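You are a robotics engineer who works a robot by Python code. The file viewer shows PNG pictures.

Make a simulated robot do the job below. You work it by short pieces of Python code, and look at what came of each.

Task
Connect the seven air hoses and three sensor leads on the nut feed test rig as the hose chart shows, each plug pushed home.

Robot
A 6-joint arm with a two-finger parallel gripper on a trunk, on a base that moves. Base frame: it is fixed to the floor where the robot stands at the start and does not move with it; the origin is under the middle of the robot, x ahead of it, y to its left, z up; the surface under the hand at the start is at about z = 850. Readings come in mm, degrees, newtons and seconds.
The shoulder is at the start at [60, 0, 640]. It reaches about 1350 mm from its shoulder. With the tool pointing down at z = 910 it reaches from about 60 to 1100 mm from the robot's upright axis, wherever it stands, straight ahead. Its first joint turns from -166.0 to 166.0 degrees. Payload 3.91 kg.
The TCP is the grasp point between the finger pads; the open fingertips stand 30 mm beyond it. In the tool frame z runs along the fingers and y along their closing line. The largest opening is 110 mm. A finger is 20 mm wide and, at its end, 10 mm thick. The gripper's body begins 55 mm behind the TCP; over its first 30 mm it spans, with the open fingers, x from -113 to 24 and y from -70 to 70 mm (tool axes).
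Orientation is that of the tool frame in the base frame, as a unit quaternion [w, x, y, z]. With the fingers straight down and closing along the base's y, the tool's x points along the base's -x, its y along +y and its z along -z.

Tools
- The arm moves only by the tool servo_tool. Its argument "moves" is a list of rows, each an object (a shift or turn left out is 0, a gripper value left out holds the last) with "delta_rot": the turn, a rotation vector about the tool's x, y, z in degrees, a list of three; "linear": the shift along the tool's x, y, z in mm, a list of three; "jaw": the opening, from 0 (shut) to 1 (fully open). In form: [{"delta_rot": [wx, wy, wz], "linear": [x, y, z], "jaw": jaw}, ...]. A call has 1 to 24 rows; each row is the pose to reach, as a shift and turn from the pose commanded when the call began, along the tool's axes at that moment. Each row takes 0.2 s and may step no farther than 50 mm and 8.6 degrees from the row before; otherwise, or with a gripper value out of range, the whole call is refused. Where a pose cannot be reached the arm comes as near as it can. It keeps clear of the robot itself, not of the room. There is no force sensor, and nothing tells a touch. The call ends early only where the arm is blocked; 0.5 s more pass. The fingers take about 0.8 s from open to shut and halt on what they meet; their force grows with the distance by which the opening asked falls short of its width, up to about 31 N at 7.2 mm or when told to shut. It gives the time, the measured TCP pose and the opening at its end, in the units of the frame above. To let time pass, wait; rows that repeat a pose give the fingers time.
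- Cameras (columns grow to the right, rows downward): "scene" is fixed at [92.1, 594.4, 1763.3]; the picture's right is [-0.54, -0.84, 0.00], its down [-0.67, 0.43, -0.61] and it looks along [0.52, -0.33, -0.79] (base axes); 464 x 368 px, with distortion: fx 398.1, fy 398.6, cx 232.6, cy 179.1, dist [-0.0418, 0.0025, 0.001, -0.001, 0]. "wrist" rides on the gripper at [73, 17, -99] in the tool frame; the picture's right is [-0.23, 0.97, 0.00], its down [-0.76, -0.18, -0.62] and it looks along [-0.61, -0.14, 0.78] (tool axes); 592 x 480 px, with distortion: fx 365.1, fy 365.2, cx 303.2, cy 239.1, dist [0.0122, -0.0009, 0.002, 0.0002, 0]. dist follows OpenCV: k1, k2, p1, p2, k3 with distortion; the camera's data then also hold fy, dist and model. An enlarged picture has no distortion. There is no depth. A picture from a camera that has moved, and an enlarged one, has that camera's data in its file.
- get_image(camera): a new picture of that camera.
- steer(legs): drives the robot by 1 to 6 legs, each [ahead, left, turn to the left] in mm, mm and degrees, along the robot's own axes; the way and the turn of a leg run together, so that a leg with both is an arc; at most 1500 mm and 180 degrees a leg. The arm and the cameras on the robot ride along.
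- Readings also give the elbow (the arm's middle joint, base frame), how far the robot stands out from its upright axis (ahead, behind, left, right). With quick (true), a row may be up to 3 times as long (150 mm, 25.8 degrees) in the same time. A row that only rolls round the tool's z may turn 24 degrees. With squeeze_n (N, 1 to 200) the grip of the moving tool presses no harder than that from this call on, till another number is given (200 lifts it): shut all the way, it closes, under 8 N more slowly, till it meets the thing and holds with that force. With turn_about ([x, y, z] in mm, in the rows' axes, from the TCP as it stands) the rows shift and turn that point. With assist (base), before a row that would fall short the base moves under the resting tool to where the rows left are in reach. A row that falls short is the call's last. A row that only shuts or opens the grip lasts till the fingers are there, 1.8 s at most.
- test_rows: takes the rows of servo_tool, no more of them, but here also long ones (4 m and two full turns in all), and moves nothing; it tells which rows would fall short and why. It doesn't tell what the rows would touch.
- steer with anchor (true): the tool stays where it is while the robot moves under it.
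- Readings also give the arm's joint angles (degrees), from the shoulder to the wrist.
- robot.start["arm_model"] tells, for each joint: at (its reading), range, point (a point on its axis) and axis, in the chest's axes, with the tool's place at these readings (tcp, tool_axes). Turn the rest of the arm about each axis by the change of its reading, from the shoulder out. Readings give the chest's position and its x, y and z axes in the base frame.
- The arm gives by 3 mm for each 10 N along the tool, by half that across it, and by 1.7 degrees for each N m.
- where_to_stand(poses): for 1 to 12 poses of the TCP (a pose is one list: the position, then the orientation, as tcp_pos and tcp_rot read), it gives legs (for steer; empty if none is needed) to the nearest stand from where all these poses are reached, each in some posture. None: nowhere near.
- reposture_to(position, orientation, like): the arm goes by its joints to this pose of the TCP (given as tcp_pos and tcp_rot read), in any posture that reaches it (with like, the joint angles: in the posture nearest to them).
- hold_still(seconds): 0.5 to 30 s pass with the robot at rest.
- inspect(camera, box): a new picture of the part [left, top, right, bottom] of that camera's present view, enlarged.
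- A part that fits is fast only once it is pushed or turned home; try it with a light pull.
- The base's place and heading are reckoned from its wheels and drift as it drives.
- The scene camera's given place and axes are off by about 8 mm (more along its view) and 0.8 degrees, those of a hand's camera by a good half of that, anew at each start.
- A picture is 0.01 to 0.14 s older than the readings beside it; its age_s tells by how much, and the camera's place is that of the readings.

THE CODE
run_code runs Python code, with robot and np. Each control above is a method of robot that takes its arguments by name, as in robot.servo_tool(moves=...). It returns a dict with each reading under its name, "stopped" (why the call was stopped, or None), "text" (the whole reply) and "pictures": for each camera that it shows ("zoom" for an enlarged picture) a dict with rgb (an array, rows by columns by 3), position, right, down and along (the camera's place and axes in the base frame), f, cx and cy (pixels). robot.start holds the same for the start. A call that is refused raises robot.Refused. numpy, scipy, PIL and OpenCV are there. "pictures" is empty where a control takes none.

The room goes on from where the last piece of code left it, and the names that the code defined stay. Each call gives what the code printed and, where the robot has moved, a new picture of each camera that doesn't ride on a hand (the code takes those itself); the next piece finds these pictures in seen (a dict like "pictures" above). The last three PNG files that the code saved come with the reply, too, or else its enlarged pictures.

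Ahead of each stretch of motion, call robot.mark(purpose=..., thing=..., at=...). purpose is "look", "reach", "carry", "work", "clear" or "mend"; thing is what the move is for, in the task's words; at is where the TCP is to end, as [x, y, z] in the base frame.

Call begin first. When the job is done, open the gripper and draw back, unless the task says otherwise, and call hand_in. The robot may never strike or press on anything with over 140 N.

Request:
begin()

```text
The code runs in /workdir/runs/start0.
time: 0.0
tcp_pos: [594.0, -2.5, 1101.2]
tcp_rot: [0.0, -0.001, 1.0, 0.0]
finger_gap: 109.8
joint angles: [0.2, -5.8, 0.0, 93.0, -0.1, 92.6, -0.1]
elbow: [46.9, 0.2, 1232.8]
robot x, y, heading: [-0.5, -1.1, 0.0]
stands out: [715.0, 305.0, 305.0, 305.0]
chest position: [62.1, -0.4, 639.2]
chest axes: [[1.0, 0.0, -0.0025], [0.0, 1.0, 0.0], [0.0025, 0.0, 1.0]]
at 0 s; pictures: scene
```

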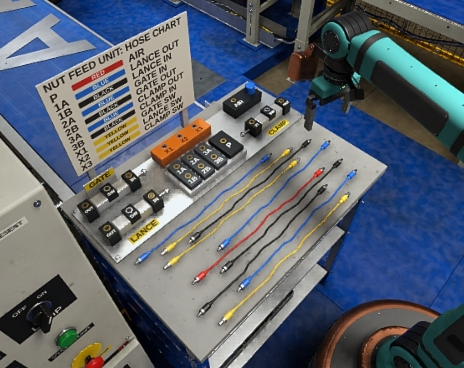

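```python
import json
print({k:(v if k!='pictures' else list(v.keys())) for k,v in robot.start.items()})
from PIL import Image
def save(p,n): Image.fromarray(np.asarray(p['rgb']).astype('uint8')).save(n)
r=robot.inspect(camera='scene',box=[30,5,205,185]); save(r['pictures']['zoom'],'a.png')
print(r['text'])
print({k:v for k,v in r['pictures']['zoom'].items() if k!='rgb'}, r['pictures']['zoom']['rgb'].shape)
r=robot.inspect(camera='scene',box=[140,70,300,200]); save(r['pictures']['zoom'],'b.png')
r=robot.get_image(camera='wrist'); save(r['pictures']['wrist'],'c.png')
print(r['text'])
print({k:v for k,v in r['pictures']['wrist'].items() if k!='rgb'})
```

```text
{'stopped': None, 'text': 'time: 0.0\ntcp_pos: [594.0, -2.5, 1101.2]\ntcp_rot: [0.0, -0.001, 1.0, 0.0]\nfinger_gap: 109.8\njoint angles: [0.2, -5.8, 0.0, 93.0, -0.1, 92.6, -0.1]\nelbow: [46.9, 0.2, 1232.8]\nrobot x, y, heading: [-0.5, -1.1, 0.0]\nstands out: [715.0, 305.0, 305.0, 305.0]\nchest position: [62.1, -0.4, 639.2]\nchest axes: [[1.0, 0.0, -0.0025], [0.0, 1.0, 0.0], [0.0025, 0.0, 1.0]]', 'time': 0.0, 'tcp_pos': [594.0, -2.5, 1101.2], 'tcp_rot': [0.0, -0.001, 1.0, 0.0], 'finger_gap': 109.8, 'joint angles': [0.2, -5.8, 0.0, 93.0, -0.1, 92.6, -0.1], 'elbow': [46.9, 0.2, 1232.8], 'robot x, y, heading': [-0.5, -1.1, 0.0], 'stands out': [715.0, 305.0, 305.0, 305.0], 'chest position': [62.1, -0.4, 639.2], 'chest axes': [[1.0, 0.0, -0.0025], [0.0, 1.0, 0.0], [0.0025, 0.0, 1.0]], 'pictures': ['scene', 'wrist'], 'arm_model': {'at': [0.16, -5.8, 0.0, 93.01, -0.06, 92.6, -0.13], 'range': [[-164.0, 164.0], [-84.0, 118.0], [0.0, 0.0], [2.0, 147.0], [-164.0, 164.0], [-115.0, 115.0], [-172.0, 172.0]], 'point': [[-1.2, 0.0, -149.3], [-1.6, 0.0, 0.7], [-20.0, 0.1, 177.6], [-17.0, 0.0, 595.1], [155.5, -0.4, 650.2], [527.1, -1.5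, 669.2], [527.5, -1.5, 599.2]], 'axis': [[0.0025, 0.0, -1.0], [0.0028, 1.0, 0.0], [0.0, 0.0, 0.0], [0.0028, 1.0, 0.0], [0.9987, -0.0028, 0.0511], [0.0028, 1.0, -0.001], [0.0056, -0.001, -1.0]], 'slides': [False, False, False, False, False, False, False], 'tcp': [528.3, -1.7, 464.2], 'tool_axes': [[-1.0, 0.0005, -0.0056], [0.0005, 1.0, -0.001], [0.0056, -0.001, -1.0]]}}
2.04 times; it has an f, cx and cy of its own
{'position': array([  92.1,  594.4, 1763.3]), 'right': array([-0.5407, -0.8412,  0.    ]), 'down': array([-0.6652,  0.4275, -0.6122]), 'along': array([ 0.515 , -0.331 , -0.7907]), 'f': 811.8, 'cx': 470.4, 'cy': 361.7, 'age_s': 0.125} (374, 464, 3)
taken
{'position': array([ 519.5,   14.9, 1199.1]), 'right': array([ 0.2279,  0.9737, -0.0012]), 'down': array([ 0.761 , -0.1774,  0.6239]), 'along': array([ 0.6073, -0.1431, -0.7815]), 'f': 365.1, 'cx': 303.2, 'cy': 239.1, 'fy': 365.2, 'dist': array([ 0.0122, -0.0009,  0.002 ,  0.0002,  0.    ]), 'model': 'radial', 'age_s': 0.115}
at 0 s; pictures: a.png, b.png, c.png
```

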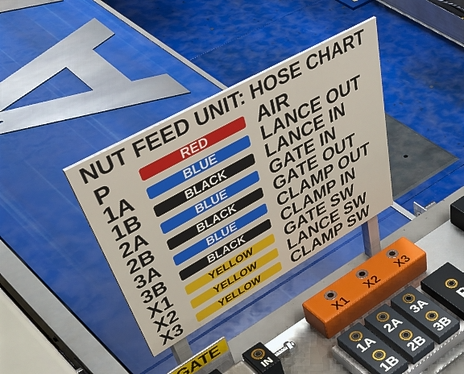

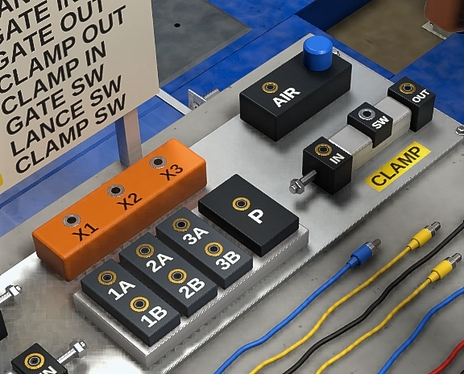

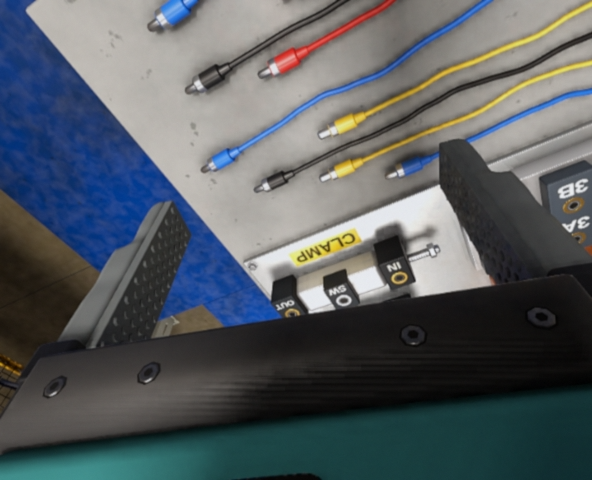

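```python
Z={}
def zoom(cam,box,n):
    r=robot.inspect(camera=cam,box=box); p=r['pictures']['zoom']; Z[n]=p
    im=Image.fromarray(np.asarray(p['rgb']).astype('uint8'))
    im=im.resize((im.width*2,im.height*2),Image.LANCZOS); im.save(n+'.png'); return p
zoom('scene',[70,155,186,247],'a')
zoom('scene',[125,215,265,335],'b')
zoom('scene',[245,125,375,225],'c')
print({k:v for k,v in robot.start['pictures']['scene'].items() if k!='rgb'})
```

```text
{'position': array([  92.1,  594.4, 1763.3]), 'right': array([-0.5407, -0.8412,  0.    ]), 'down': array([-0.6652,  0.4275, -0.6122]), 'along': array([ 0.515 , -0.331 , -0.7907]), 'f': 398.1, 'cx': 232.6, 'cy': 179.1, 'fy': 398.6, 'dist': array([-0.0418,  0.0025,  0.001 , -0.001 ,  0.    ]), 'model': 'radial', 'age_s': 0.125}
at 0 s; pictures: a.png, b.png, c.png
```

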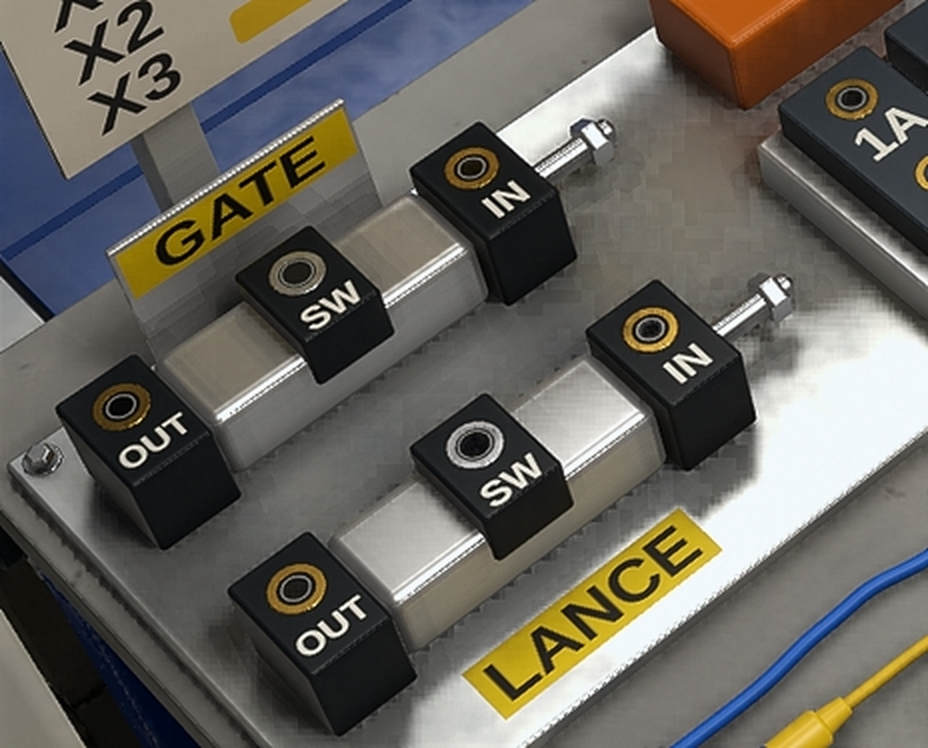

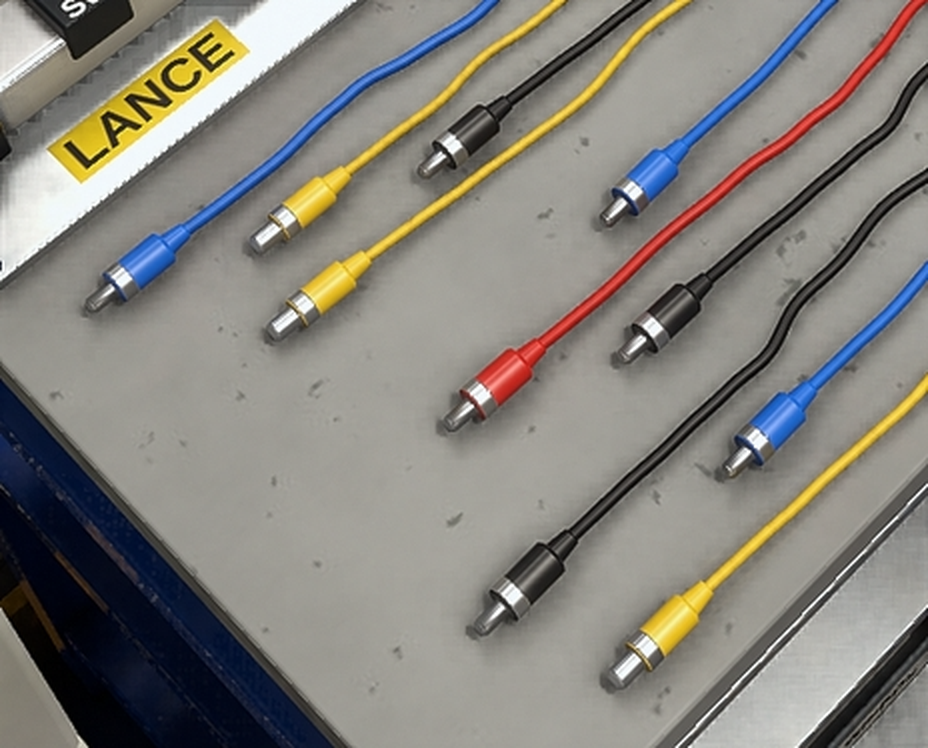

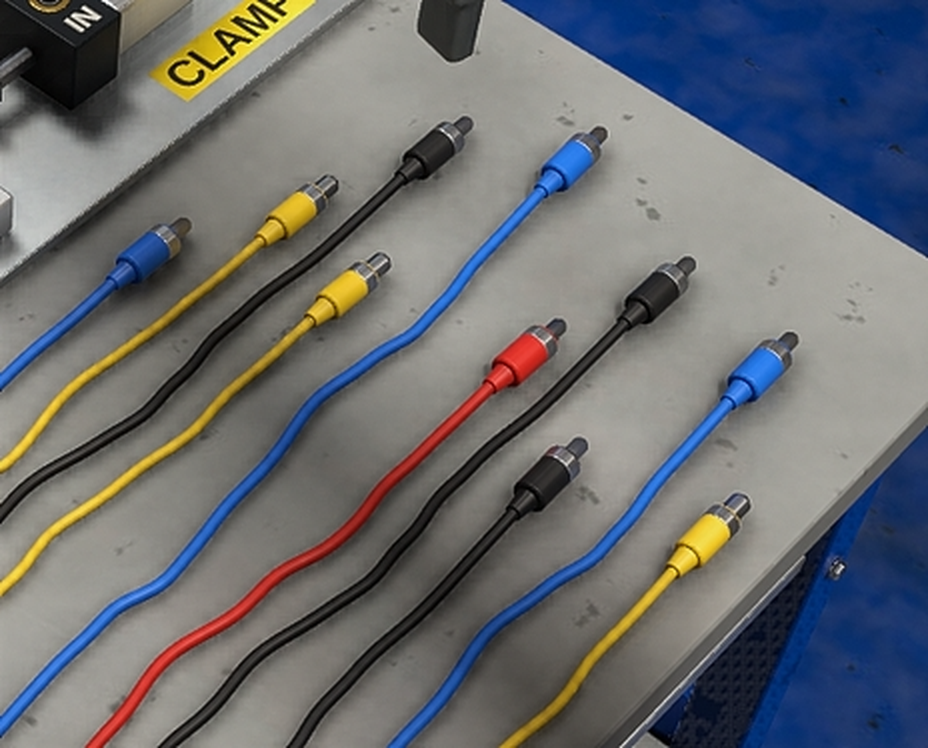

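```python
zoom('scene',[280,5,420,140],'a')
zoom('scene',[35,25,200,165],'b')
zoom('wrist',[130,0,480,330],'c')
```

```text
at 0 s; pictures: a.png, b.png, c.png
```

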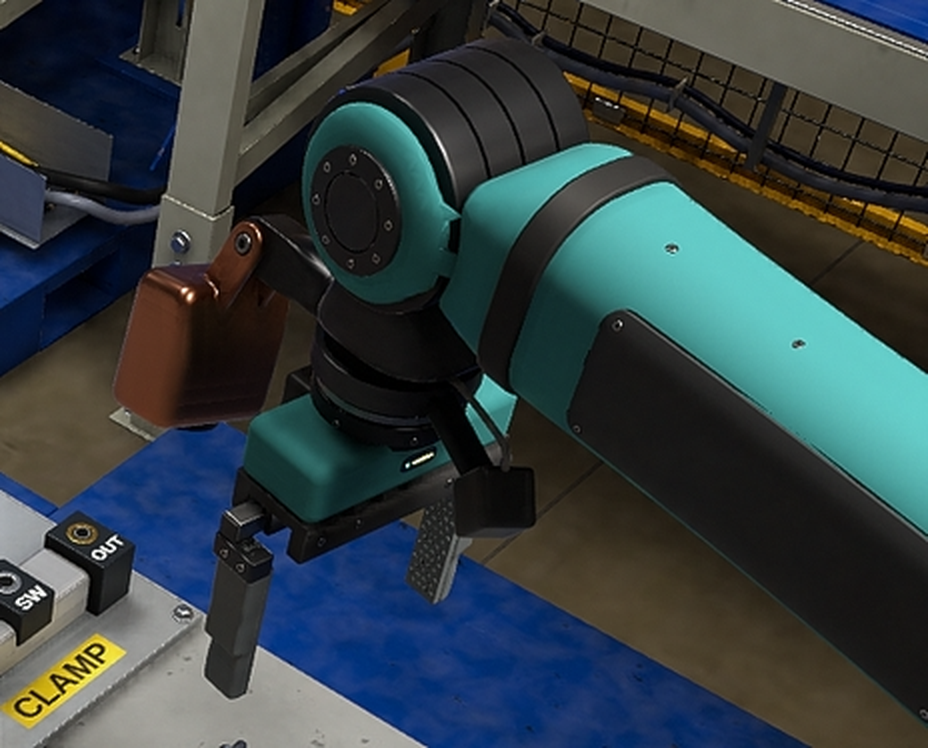

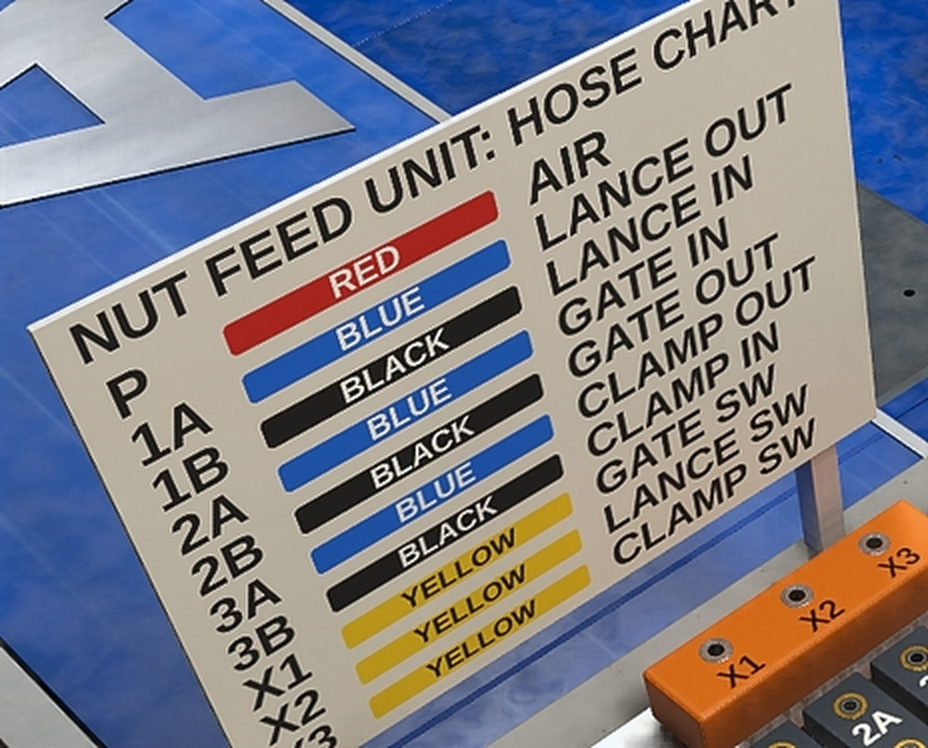

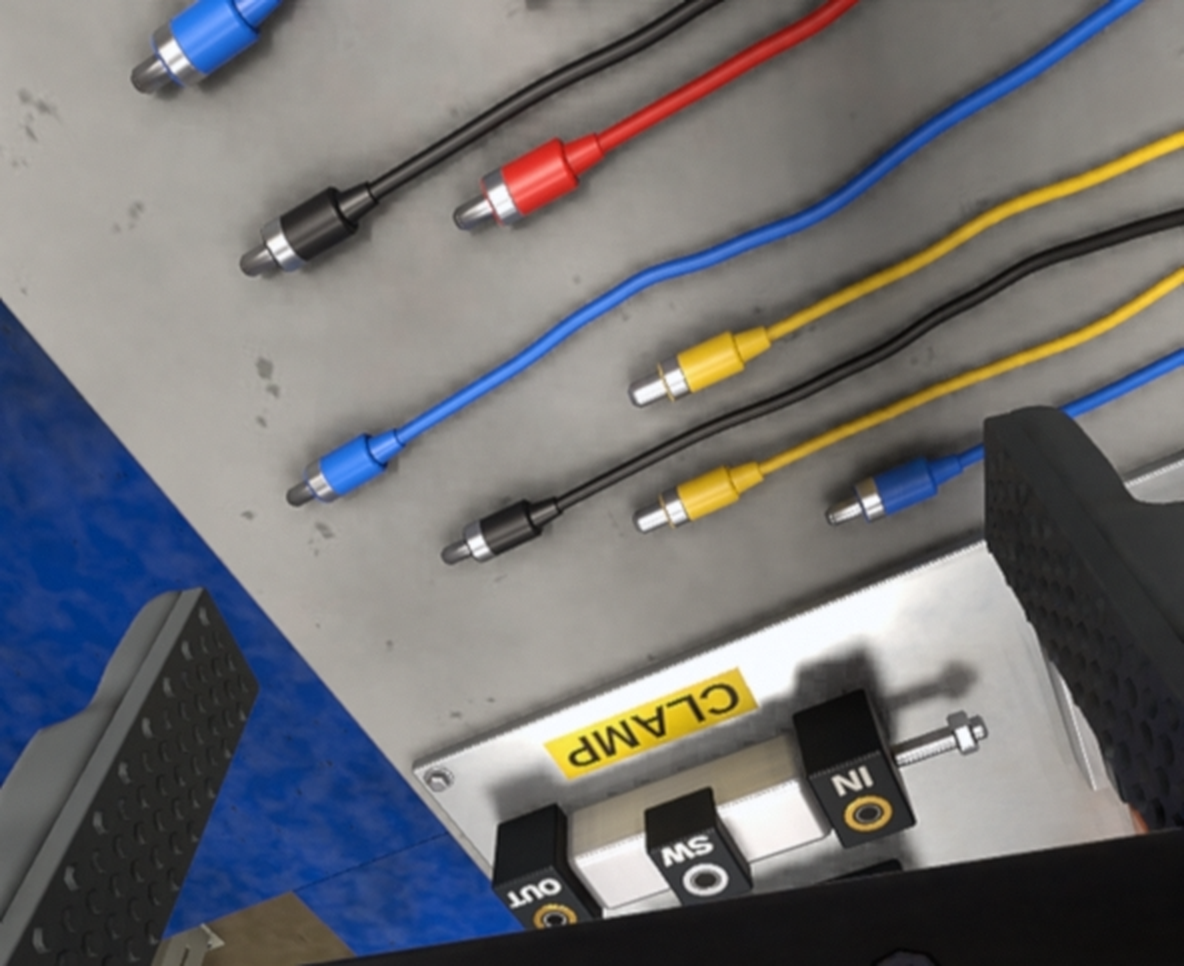

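```python
import time, cv2
from scipy.spatial.transform import Rotation as Rot
from scipy.optimize import least_squares
np.set_printoptions(precision=2,suppress=True,linewidth=160)
def camR(p):
    M=np.array([p['right'],p['down'],p['along']],float).T
    u,s,vt=np.linalg.svd(M); return u@vt
def ray0(p,uv):
    u,v=uv
    if 'dist' in p and p['dist'] is not None:
        K=np.array([[p['f'],0,p['cx']],[0,p.get('fy',p['f']),p['cy']],[0,0,1]])
        x,y=cv2.undistortPoints(np.array([[[u,v]]],float),K,np.array(p['dist'],float))[0,0]
    else: x,y=(u-p['cx'])/p['f'],(v-p['cy'])/p['f']
    return np.array([x,y,1.])
def onz0(p,uv,z):
    d=camR(p)@ray0(p,uv); o=np.array(p['position']); return o+d*(z-o[2])/d[2]
t=time.time()
for b in ([100,100,177,161],[100,100,164,150],[100,100,200,180]):
    r=robot.inspect(camera='scene',box=b); p=r['pictures']['zoom']; print(r['text'],p['f'],p['cx'],p['cy'],p['rgb'].shape)
print(time.time()-t)
for b in ([100,100,198,180],[100,100,300,260]):
    r=robot.inspect(camera='wrist',box=b); p=r['pictures']['zoom']; print(r['text'],p['f'],p['cx'],p['cy'],p['rgb'].shape,p['along'])
S0=robot.start['pictures']['scene']
for uv in [(205,362),(387,166),(62,205),(252,80)]: print(onz0(S0,uv,850))
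```

```text
5.97 times; it has an f, cx and cy of its own 2378.4 796.5 478.5 (374, 464, 3)
7.18 times; it has an f, cx and cy of its own 2857.2 956.8 576.7 (374, 464, 3)
4.61 times; it has an f, cx and cy of its own 1833.4 613.9 367.7 (374, 464, 3)
1.5202856063842773
6.04 times; it has an f, cx and cy of its own 2205.8 1225.4 840.0 (483, 592, 3) [ 0.61 -0.14 -0.78]
2.97 times; it has an f, cx and cy of its own 1084.1 601.4 416.8 (483, 592, 3) [ 0.61 -0.14 -0.78]
[300.61 530.81 850.  ]
[ 478.37 -204.67  850.  ]
[867.03 660.05 850.  ]
[1029.05  -91.13  850.  ]
at 0 s; pictures: 013_zoom.png, 014_zoom.png, 015_zoom.png
```

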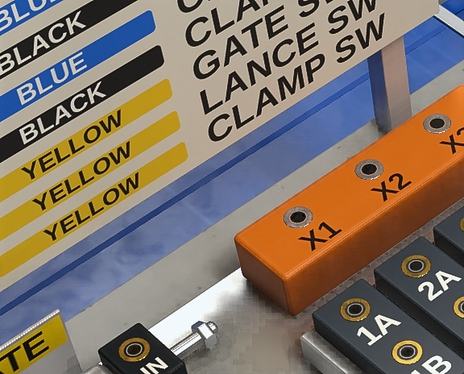

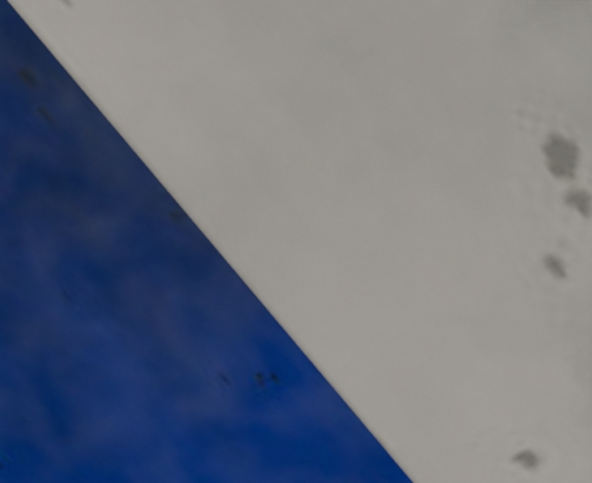

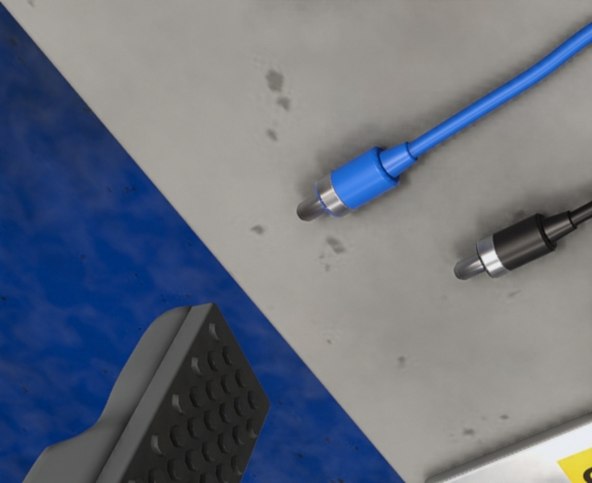

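```python
SZ={'scene':(464,368),'wrist':(592,480)}
def mosaic(cam,box,s=6.0):
    """stitched undistorted picture at s-fold focal length"""
    W,H=SZ[cam]; tw,th=W/s,H/s
    l,t,rr,b=box
    nx=max(1,int(np.ceil((rr-l-tw)/(tw*0.9)))+1); ny=max(1,int(np.ceil((b-t-th)/(th*0.9)))+1)
    xs=np.linspace(l,max(l,rr-tw),nx); ys=np.linspace(t,max(t,b-th),ny)
    tiles=[]
    for y in ys:
        for x in xs:
            x0=int(min(max(0,round(x)),W-int(tw))); y0=int(min(max(0,round(y)),H-int(th)))
            tiles.append(robot.inspect(camera=cam,box=[x0,y0,x0+int(tw),y0+int(th)])['pictures']['zoom'])
    F=float(np.median([p['f'] for p in tiles]))
    x0=min(-p['cx']/p['f'] for p in tiles)*F; x1=max((p['rgb'].shape[1]-p['cx'])/p['f'] for p in tiles)*F
    y0=min(-p['cy']/p['f'] for p in tiles)*F; y1=max((p['rgb'].shape[0]-p['cy'])/p['f'] for p in tiles)*F
    w,h=int(x1-x0),int(y1-y0); cx,cy=-x0,-y0
    acc=np.zeros((h,w,3),np.float32); ws=np.zeros((h,w),np.float32)
    for p in tiles:
        k=F/p['f']; A=np.array([[k,0,cx-k*p['cx']],[0,k,cy-k*p['cy']]])
        hh,ww=p['rgb'].shape[:2]
        wt=np.minimum(np.minimum(np.arange(ww)+1,ww-np.arange(ww))[None,:],np.minimum(np.arange(hh)+1,hh-np.arange(hh))[:,None]).astype(np.float32)**2
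        wt=cv2.warpAffine(wt,A,(w,h))
        acc+=cv2.warpAffine(p['rgb'].astype(np.float32),A,(w,h),flags=cv2.INTER_CUBIC,borderMode=cv2.BORDER_REPLICATE)*wt[...,None]; ws+=wt
    m={k:v for k,v in tiles[0].items() if k!='rgb'}
    m.update(rgb=np.clip(acc/np.maximum(ws,1e-6)[...,None],0,255).astype(np.uint8),f=F,cx=cx,cy=cy,cam=cam)
    return m
t=time.time()
M0=mosaic('scene',[50,60,400,368]); print(M0['rgb'].shape,time.time()-t)
def ortho0(p,z,x0,x1,y0,y1,res=1.0):
    # picture: up=+x, left=+y
    xs=np.arange(x1,x0,-res); ys=np.arange(y1,y0,-res)
    X,Y=np.meshgrid(xs,ys,indexing='ij'); P=np.stack([X,Y,np.full_like(X,z)],-1)
    c=(P-np.array(p['position']))@camR(p)
    u=c[...,0]/c[...,2]*p['f']+p['cx']; v=c[...,1]/c[...,2]*p['f']+p['cy']
    return cv2.remap(p['rgb'],u.astype(np.float32),v.astype(np.float32),cv2.INTER_LINEAR)
def grid(im,x0,x1,y0,y1,res,step=50):
    im=im.copy()
    for x in range(int(np.ceil(x0/step))*step,int(x1),step):
        v=int(round((x1-x)/res)); cv2.line(im,(0,v),(12,v),(255,255,255),1); cv2.putText(im,str(x),(14,v+4),0,0.4,(255,255,255),1)
        for y in range(int(np.ceil(y0/step))*step,int(y1),step):
            u=int(round((y1-y)/res)); cv2.circle(im,(u,v),1,(255,0,255),-1)
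    for y in range(int(np.ceil(y0/step))*step,int(y1),step):
        u=int(round((y1-y)/res)); cv2.line(im,(u,0),(u,12),(255,255,255),1); cv2.putText(im,str(y),(u-12,24),0,0.4,(255,255,255),1)
    return im
B=(280,1080,-240,700)
Image.fromarray(grid(ortho0(M0,857,*B,0.8),*B,0.8)).save('a.png')
W0=mosaic('wrist',[100,0,592,340],4); print(W0['rgb'].shape,time.time()-t)
save(W0,'b.png')
```

```text
(1868, 2121, 3) 24.25577735900879
(1366, 1965, 3) 39.46948552131653
at 0 s; pictures: a.png, b.png
```

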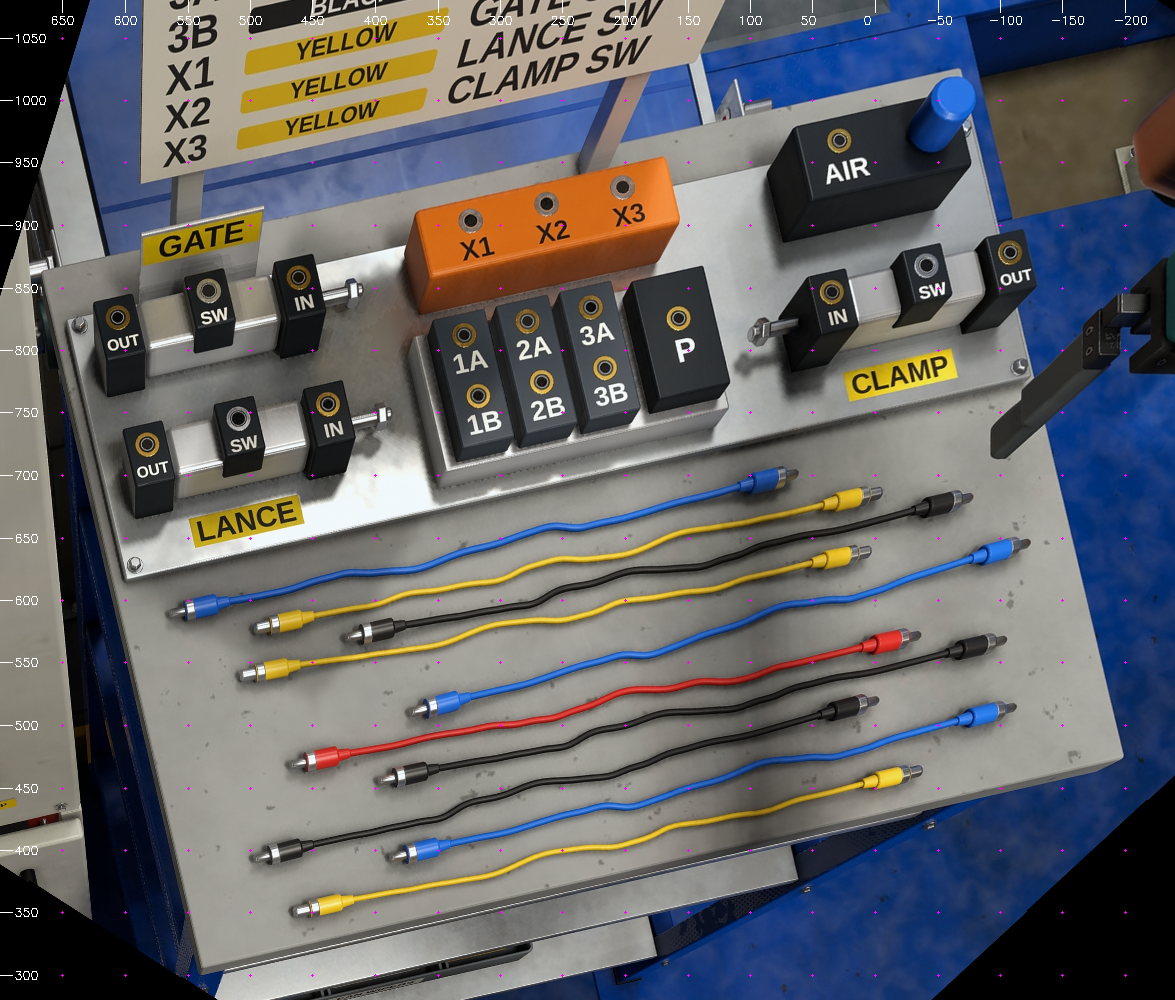

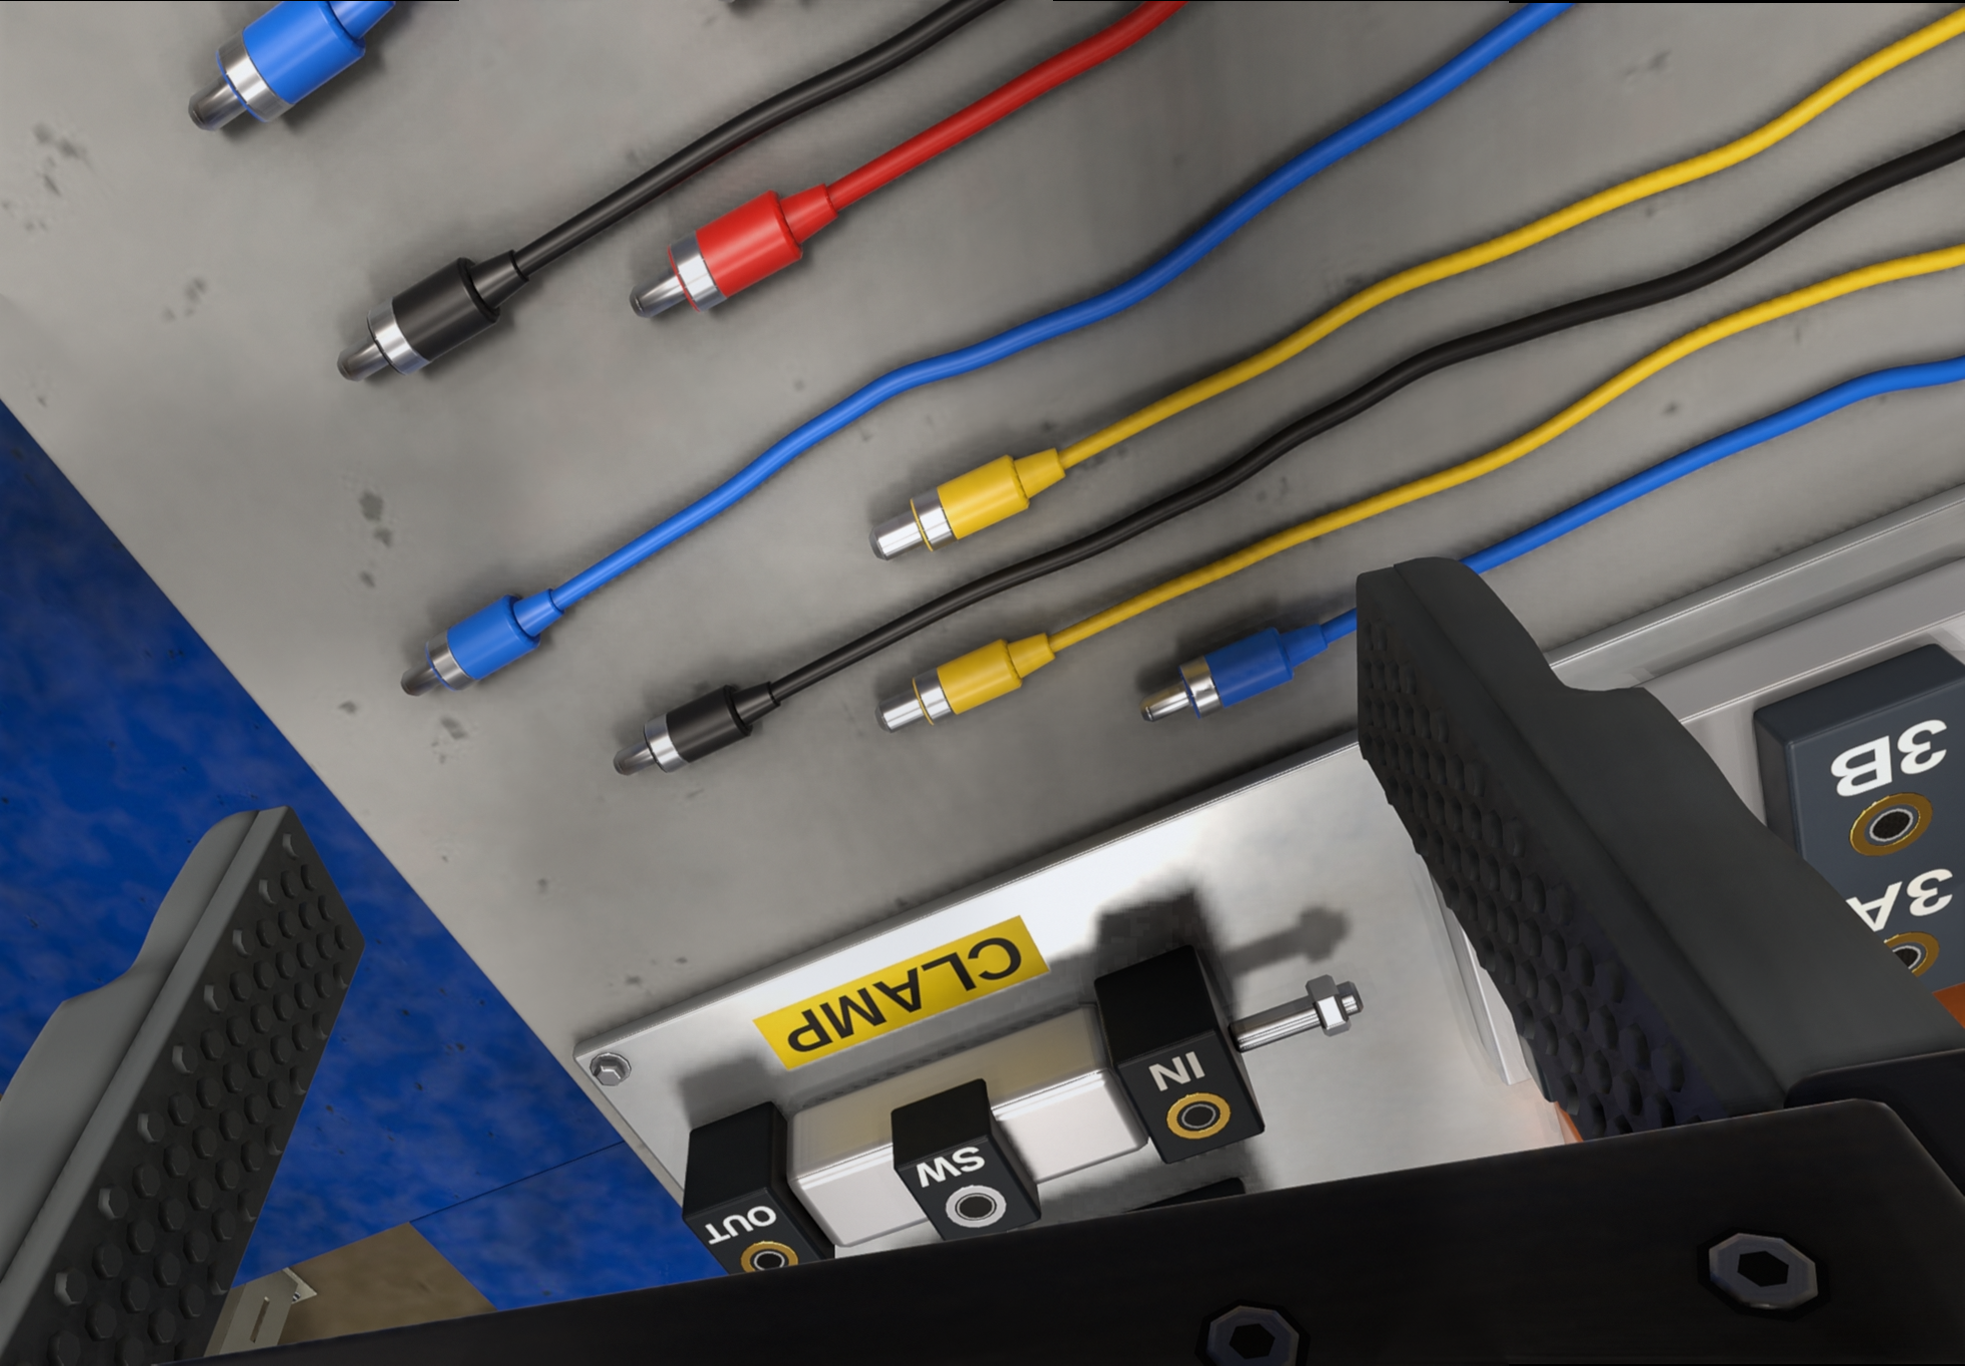

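```python
from scipy.ndimage import map_coordinates, gaussian_filter
def proj0(p,P):
    c=(np.asarray(P,float)-np.array(p['position']))@camR(p)
    return np.stack([c[...,0]/c[...,2]*p['f']+p['cx'],c[...,1]/c[...,2]*p['f']+p['cy']],-1)
def o2P(u,v,z=857): return np.array([1080-0.8*v,700-0.8*u,z])
PO={'GOUT':(118,317),'GSW':(209,291),'GIN':(298,278),'LOUT':(147,444),'LSW':(238,418),'LIN':(327,404),'X1':(470,220),'X2':(546,204),'X3':(622,187),'1A':(463,335),'2A':(527,321),'3A':(590,307),'1B':(477,395),'2B':(541,381),'3B':(604,367),'P':(678,318),'AIR':(839,140),'CIN':(831,291),'CSW':(926,265),'COUT':(1010,251)}
def ringfit(p,uv,z=900,r0=2.5,r1=11.5,srch=2.0,projf=None,onzf=None):
    projf=projf or proj0; onzf=onzf or onz0
    P=onzf(p,uv,z); u0,v0=int(uv[0]),int(uv[1]); h=200
    a0,b0=max(0,v0-h),max(0,u0-h)
    im=p['rgb'][a0:v0+h,b0:u0+h].astype(np.float32); im=cv2.GaussianBlur(im,(0,0),0.8)
    rs=np.arange(r0,r1,0.2); th=np.linspace(0,2*np.pi,72,endpoint=False)
    D=np.stack([rs[:,None]*np.cos(th),rs[:,None]*np.sin(th),0*rs[:,None]*th],-1)
    def cost(d):
        q=projf(p,P+np.array([d[0],d[1],0])+D)
        s=cv2.remap(im,(q[...,0]-b0).astype(np.float32),(q[...,1]-a0).astype(np.float32),cv2.INTER_LINEAR)
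        return np.abs(s-np.median(s,1,keepdims=True)).mean()
    best=np.zeros(2)
    for st,n in ((srch/4,4),(srch/16,4),(srch/64,4)):
        g=[best+st*np.array([i,j]) for i in range(-n,n+1) for j in range(-n,n+1)]
        cs=[cost(x) for x in g]; best=g[int(np.argmin(cs))]
    Pc=P+np.array([best[0],best[1],0]); return projf(p,Pc),min(cs)
def sheet(items,name,half=40,sc=3,cols=5):
    ims=[]
    for p,uv,lab in items:
        A=np.array([[sc,0,-sc*uv[0]+half*sc],[0,sc,-sc*uv[1]+half*sc]],float)
        im=cv2.warpAffine(p['rgb'],A,(2*half*sc,2*half*sc),flags=cv2.INTER_CUBIC)
        c=half*sc; cv2.drawMarker(im,(c,c),(255,0,255),0,9,1); cv2.putText(im,lab,(3,14),0,0.5,(0,255,0),1); ims.append(im)
    while len(ims)%cols: ims.append(np.zeros_like(ims[0]))
    Image.fromarray(np.vstack([np.hstack(ims[i:i+cols]) for i in range(0,len(ims),cols)])).save(name)
PS={}
for k,(u,v) in PO.items():
    PS[k],c=ringfit(M0,proj0(M0,o2P(u,v)))
sheet([(M0,PS[k],k) for k in PS],'a.png',half=30,sc=4)
PW={}
for k,uv in {'CIN':(1198,1115),'CSW':(975,1206),'3B':(1891,823),'COUT':(768,1261),'3A':(1906,955)}.items():
    PW[k],c=ringfit(W0,uv,r1=11 if k in('CIN','CSW','3B') else 5)
sheet([(W0,PW[k],k) for k in PW],'b.png',half=50,sc=3)
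def tri0(obs):
    A=np.zeros((3,3)); b=np.zeros(3); L=[]
    for p,uv in obs:
        d=camR(p)@ray0(p,uv); d/=np.linalg.norm(d); Mx=np.eye(3)-np.outer(d,d); A+=Mx; b+=Mx@p['position']; L.append((Mx,np.array(p['position'])))
    X=np.linalg.solve(A,b); return X,[round(float(np.linalg.norm(Mx@(X-o))),2) for Mx,o in L]
for k in PW: print(k,tri0([(M0,PS[k]),(W0,PW[k])]))
```

```text
CIN (array([822.59,  55.28, 898.22]), [8.06, 8.06])
CSW (array([832.7 , -10.06, 909.99]), [8.07, 8.07])
3B (array([768.73, 228.35, 891.1 ]), [6.95, 6.95])
COUT (array([839.35, -71.78, 913.13]), [7.93, 7.93])
3A (array([816.04, 238.71, 891.13]), [7.28, 7.28])
at 0 s; pictures: a.png, b.png
```

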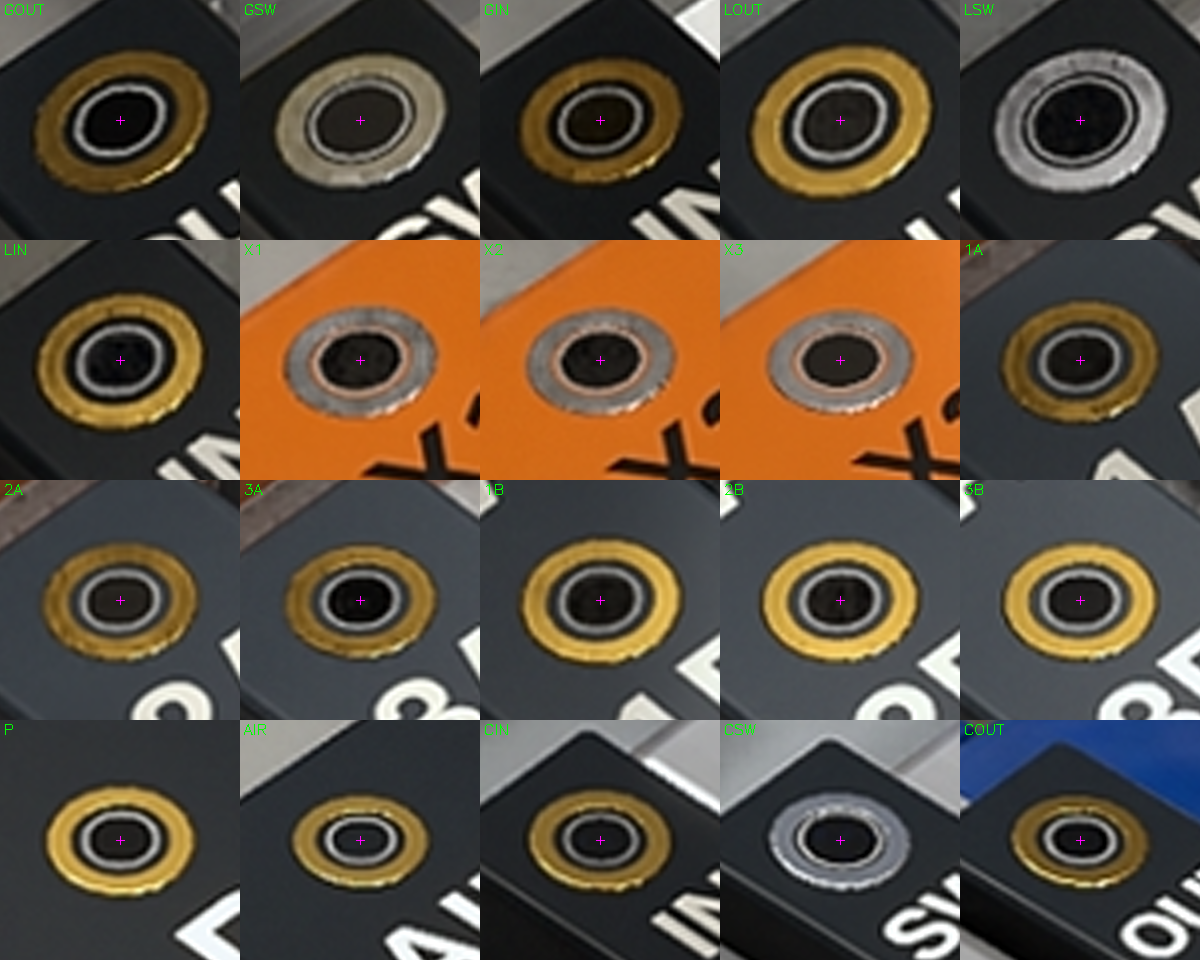

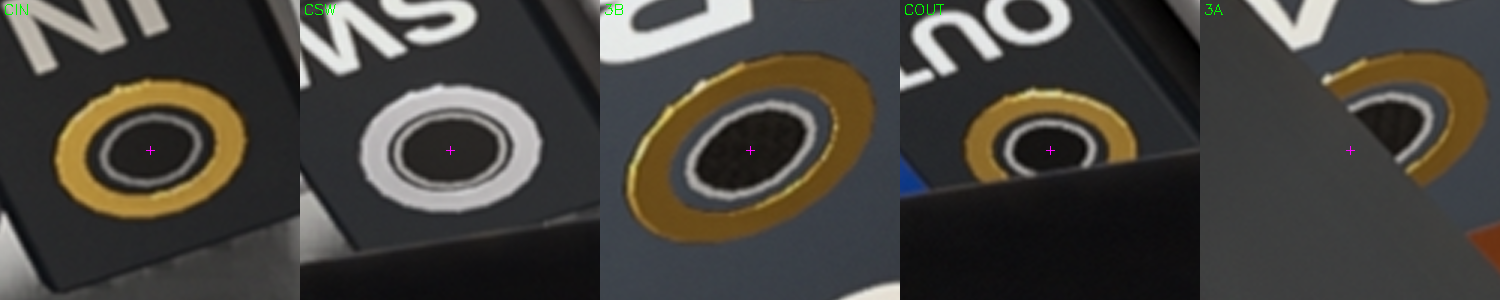

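```python
def q2R(q): return Rot.from_quat([q[1],q[2],q[3],q[0]]).as_matrix()
def R2q(R):
    q=Rot.from_matrix(R).as_quat(); return [q[3],q[0],q[1],q[2]]
st0=robot.start
T0=(q2R(st0['tcp_rot']),np.array(st0['tcp_pos']))
# nominal mount from the start picture
Rm0=T0[0].T@camR(W0); tm0=T0[0].T@(np.array(W0['position'])-T0[1]); print(Rm0,tm0)
G0=mosaic('scene',[282,8,395,138])
def drawpts(p,pts,name,sc=1,lines=(),pf=None,crop=None):
    pf=pf or proj0
    im=cv2.resize(p['rgb'],None,fx=sc,fy=sc,interpolation=cv2.INTER_CUBIC) if sc!=1 else p['rgb'].copy()
    for P in pts:
        u,v=(pf(p,P)+0.5)*sc-0.5; cv2.drawMarker(im,(int(round(u)),int(round(v))),(255,0,255),0,9,1)
    for a,b in lines:
        a=(pf(p,a)+0.5)*sc-0.5; b=(pf(p,b)+0.5)*sc-0.5; cv2.line(im,tuple(int(round(x)) for x in a),tuple(int(round(x)) for x in b),(255,255,0),1,cv2.LINE_AA)
    if crop: im=im[crop[1]*sc:crop[3]*sc,crop[0]*sc:crop[2]*sc]
    Image.fromarray(im).save(name)
def t2b(T,P): return np.asarray(P,float)@T[0].T+T[1]
pts=[t2b(T0,[x,y,z]) for x in(-10,10) for y in (-54.9,54.9) for z in (30,0,-30)]
drawpts(W0,pts,'a.png')
drawpts(G0,pts+[t2b(T0,[73,17,-99])],'b.png',sc=2)
print(G0['rgb'].shape)
```

```text
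[[-0.23 -0.76 -0.61]
 [ 0.97 -0.18 -0.14]
 [ 0.   -0.62  0.78]] [ 74.47  17.55 -97.9 ]
(789, 684, 3)
at 0 s; pictures: a.png, b.png
```

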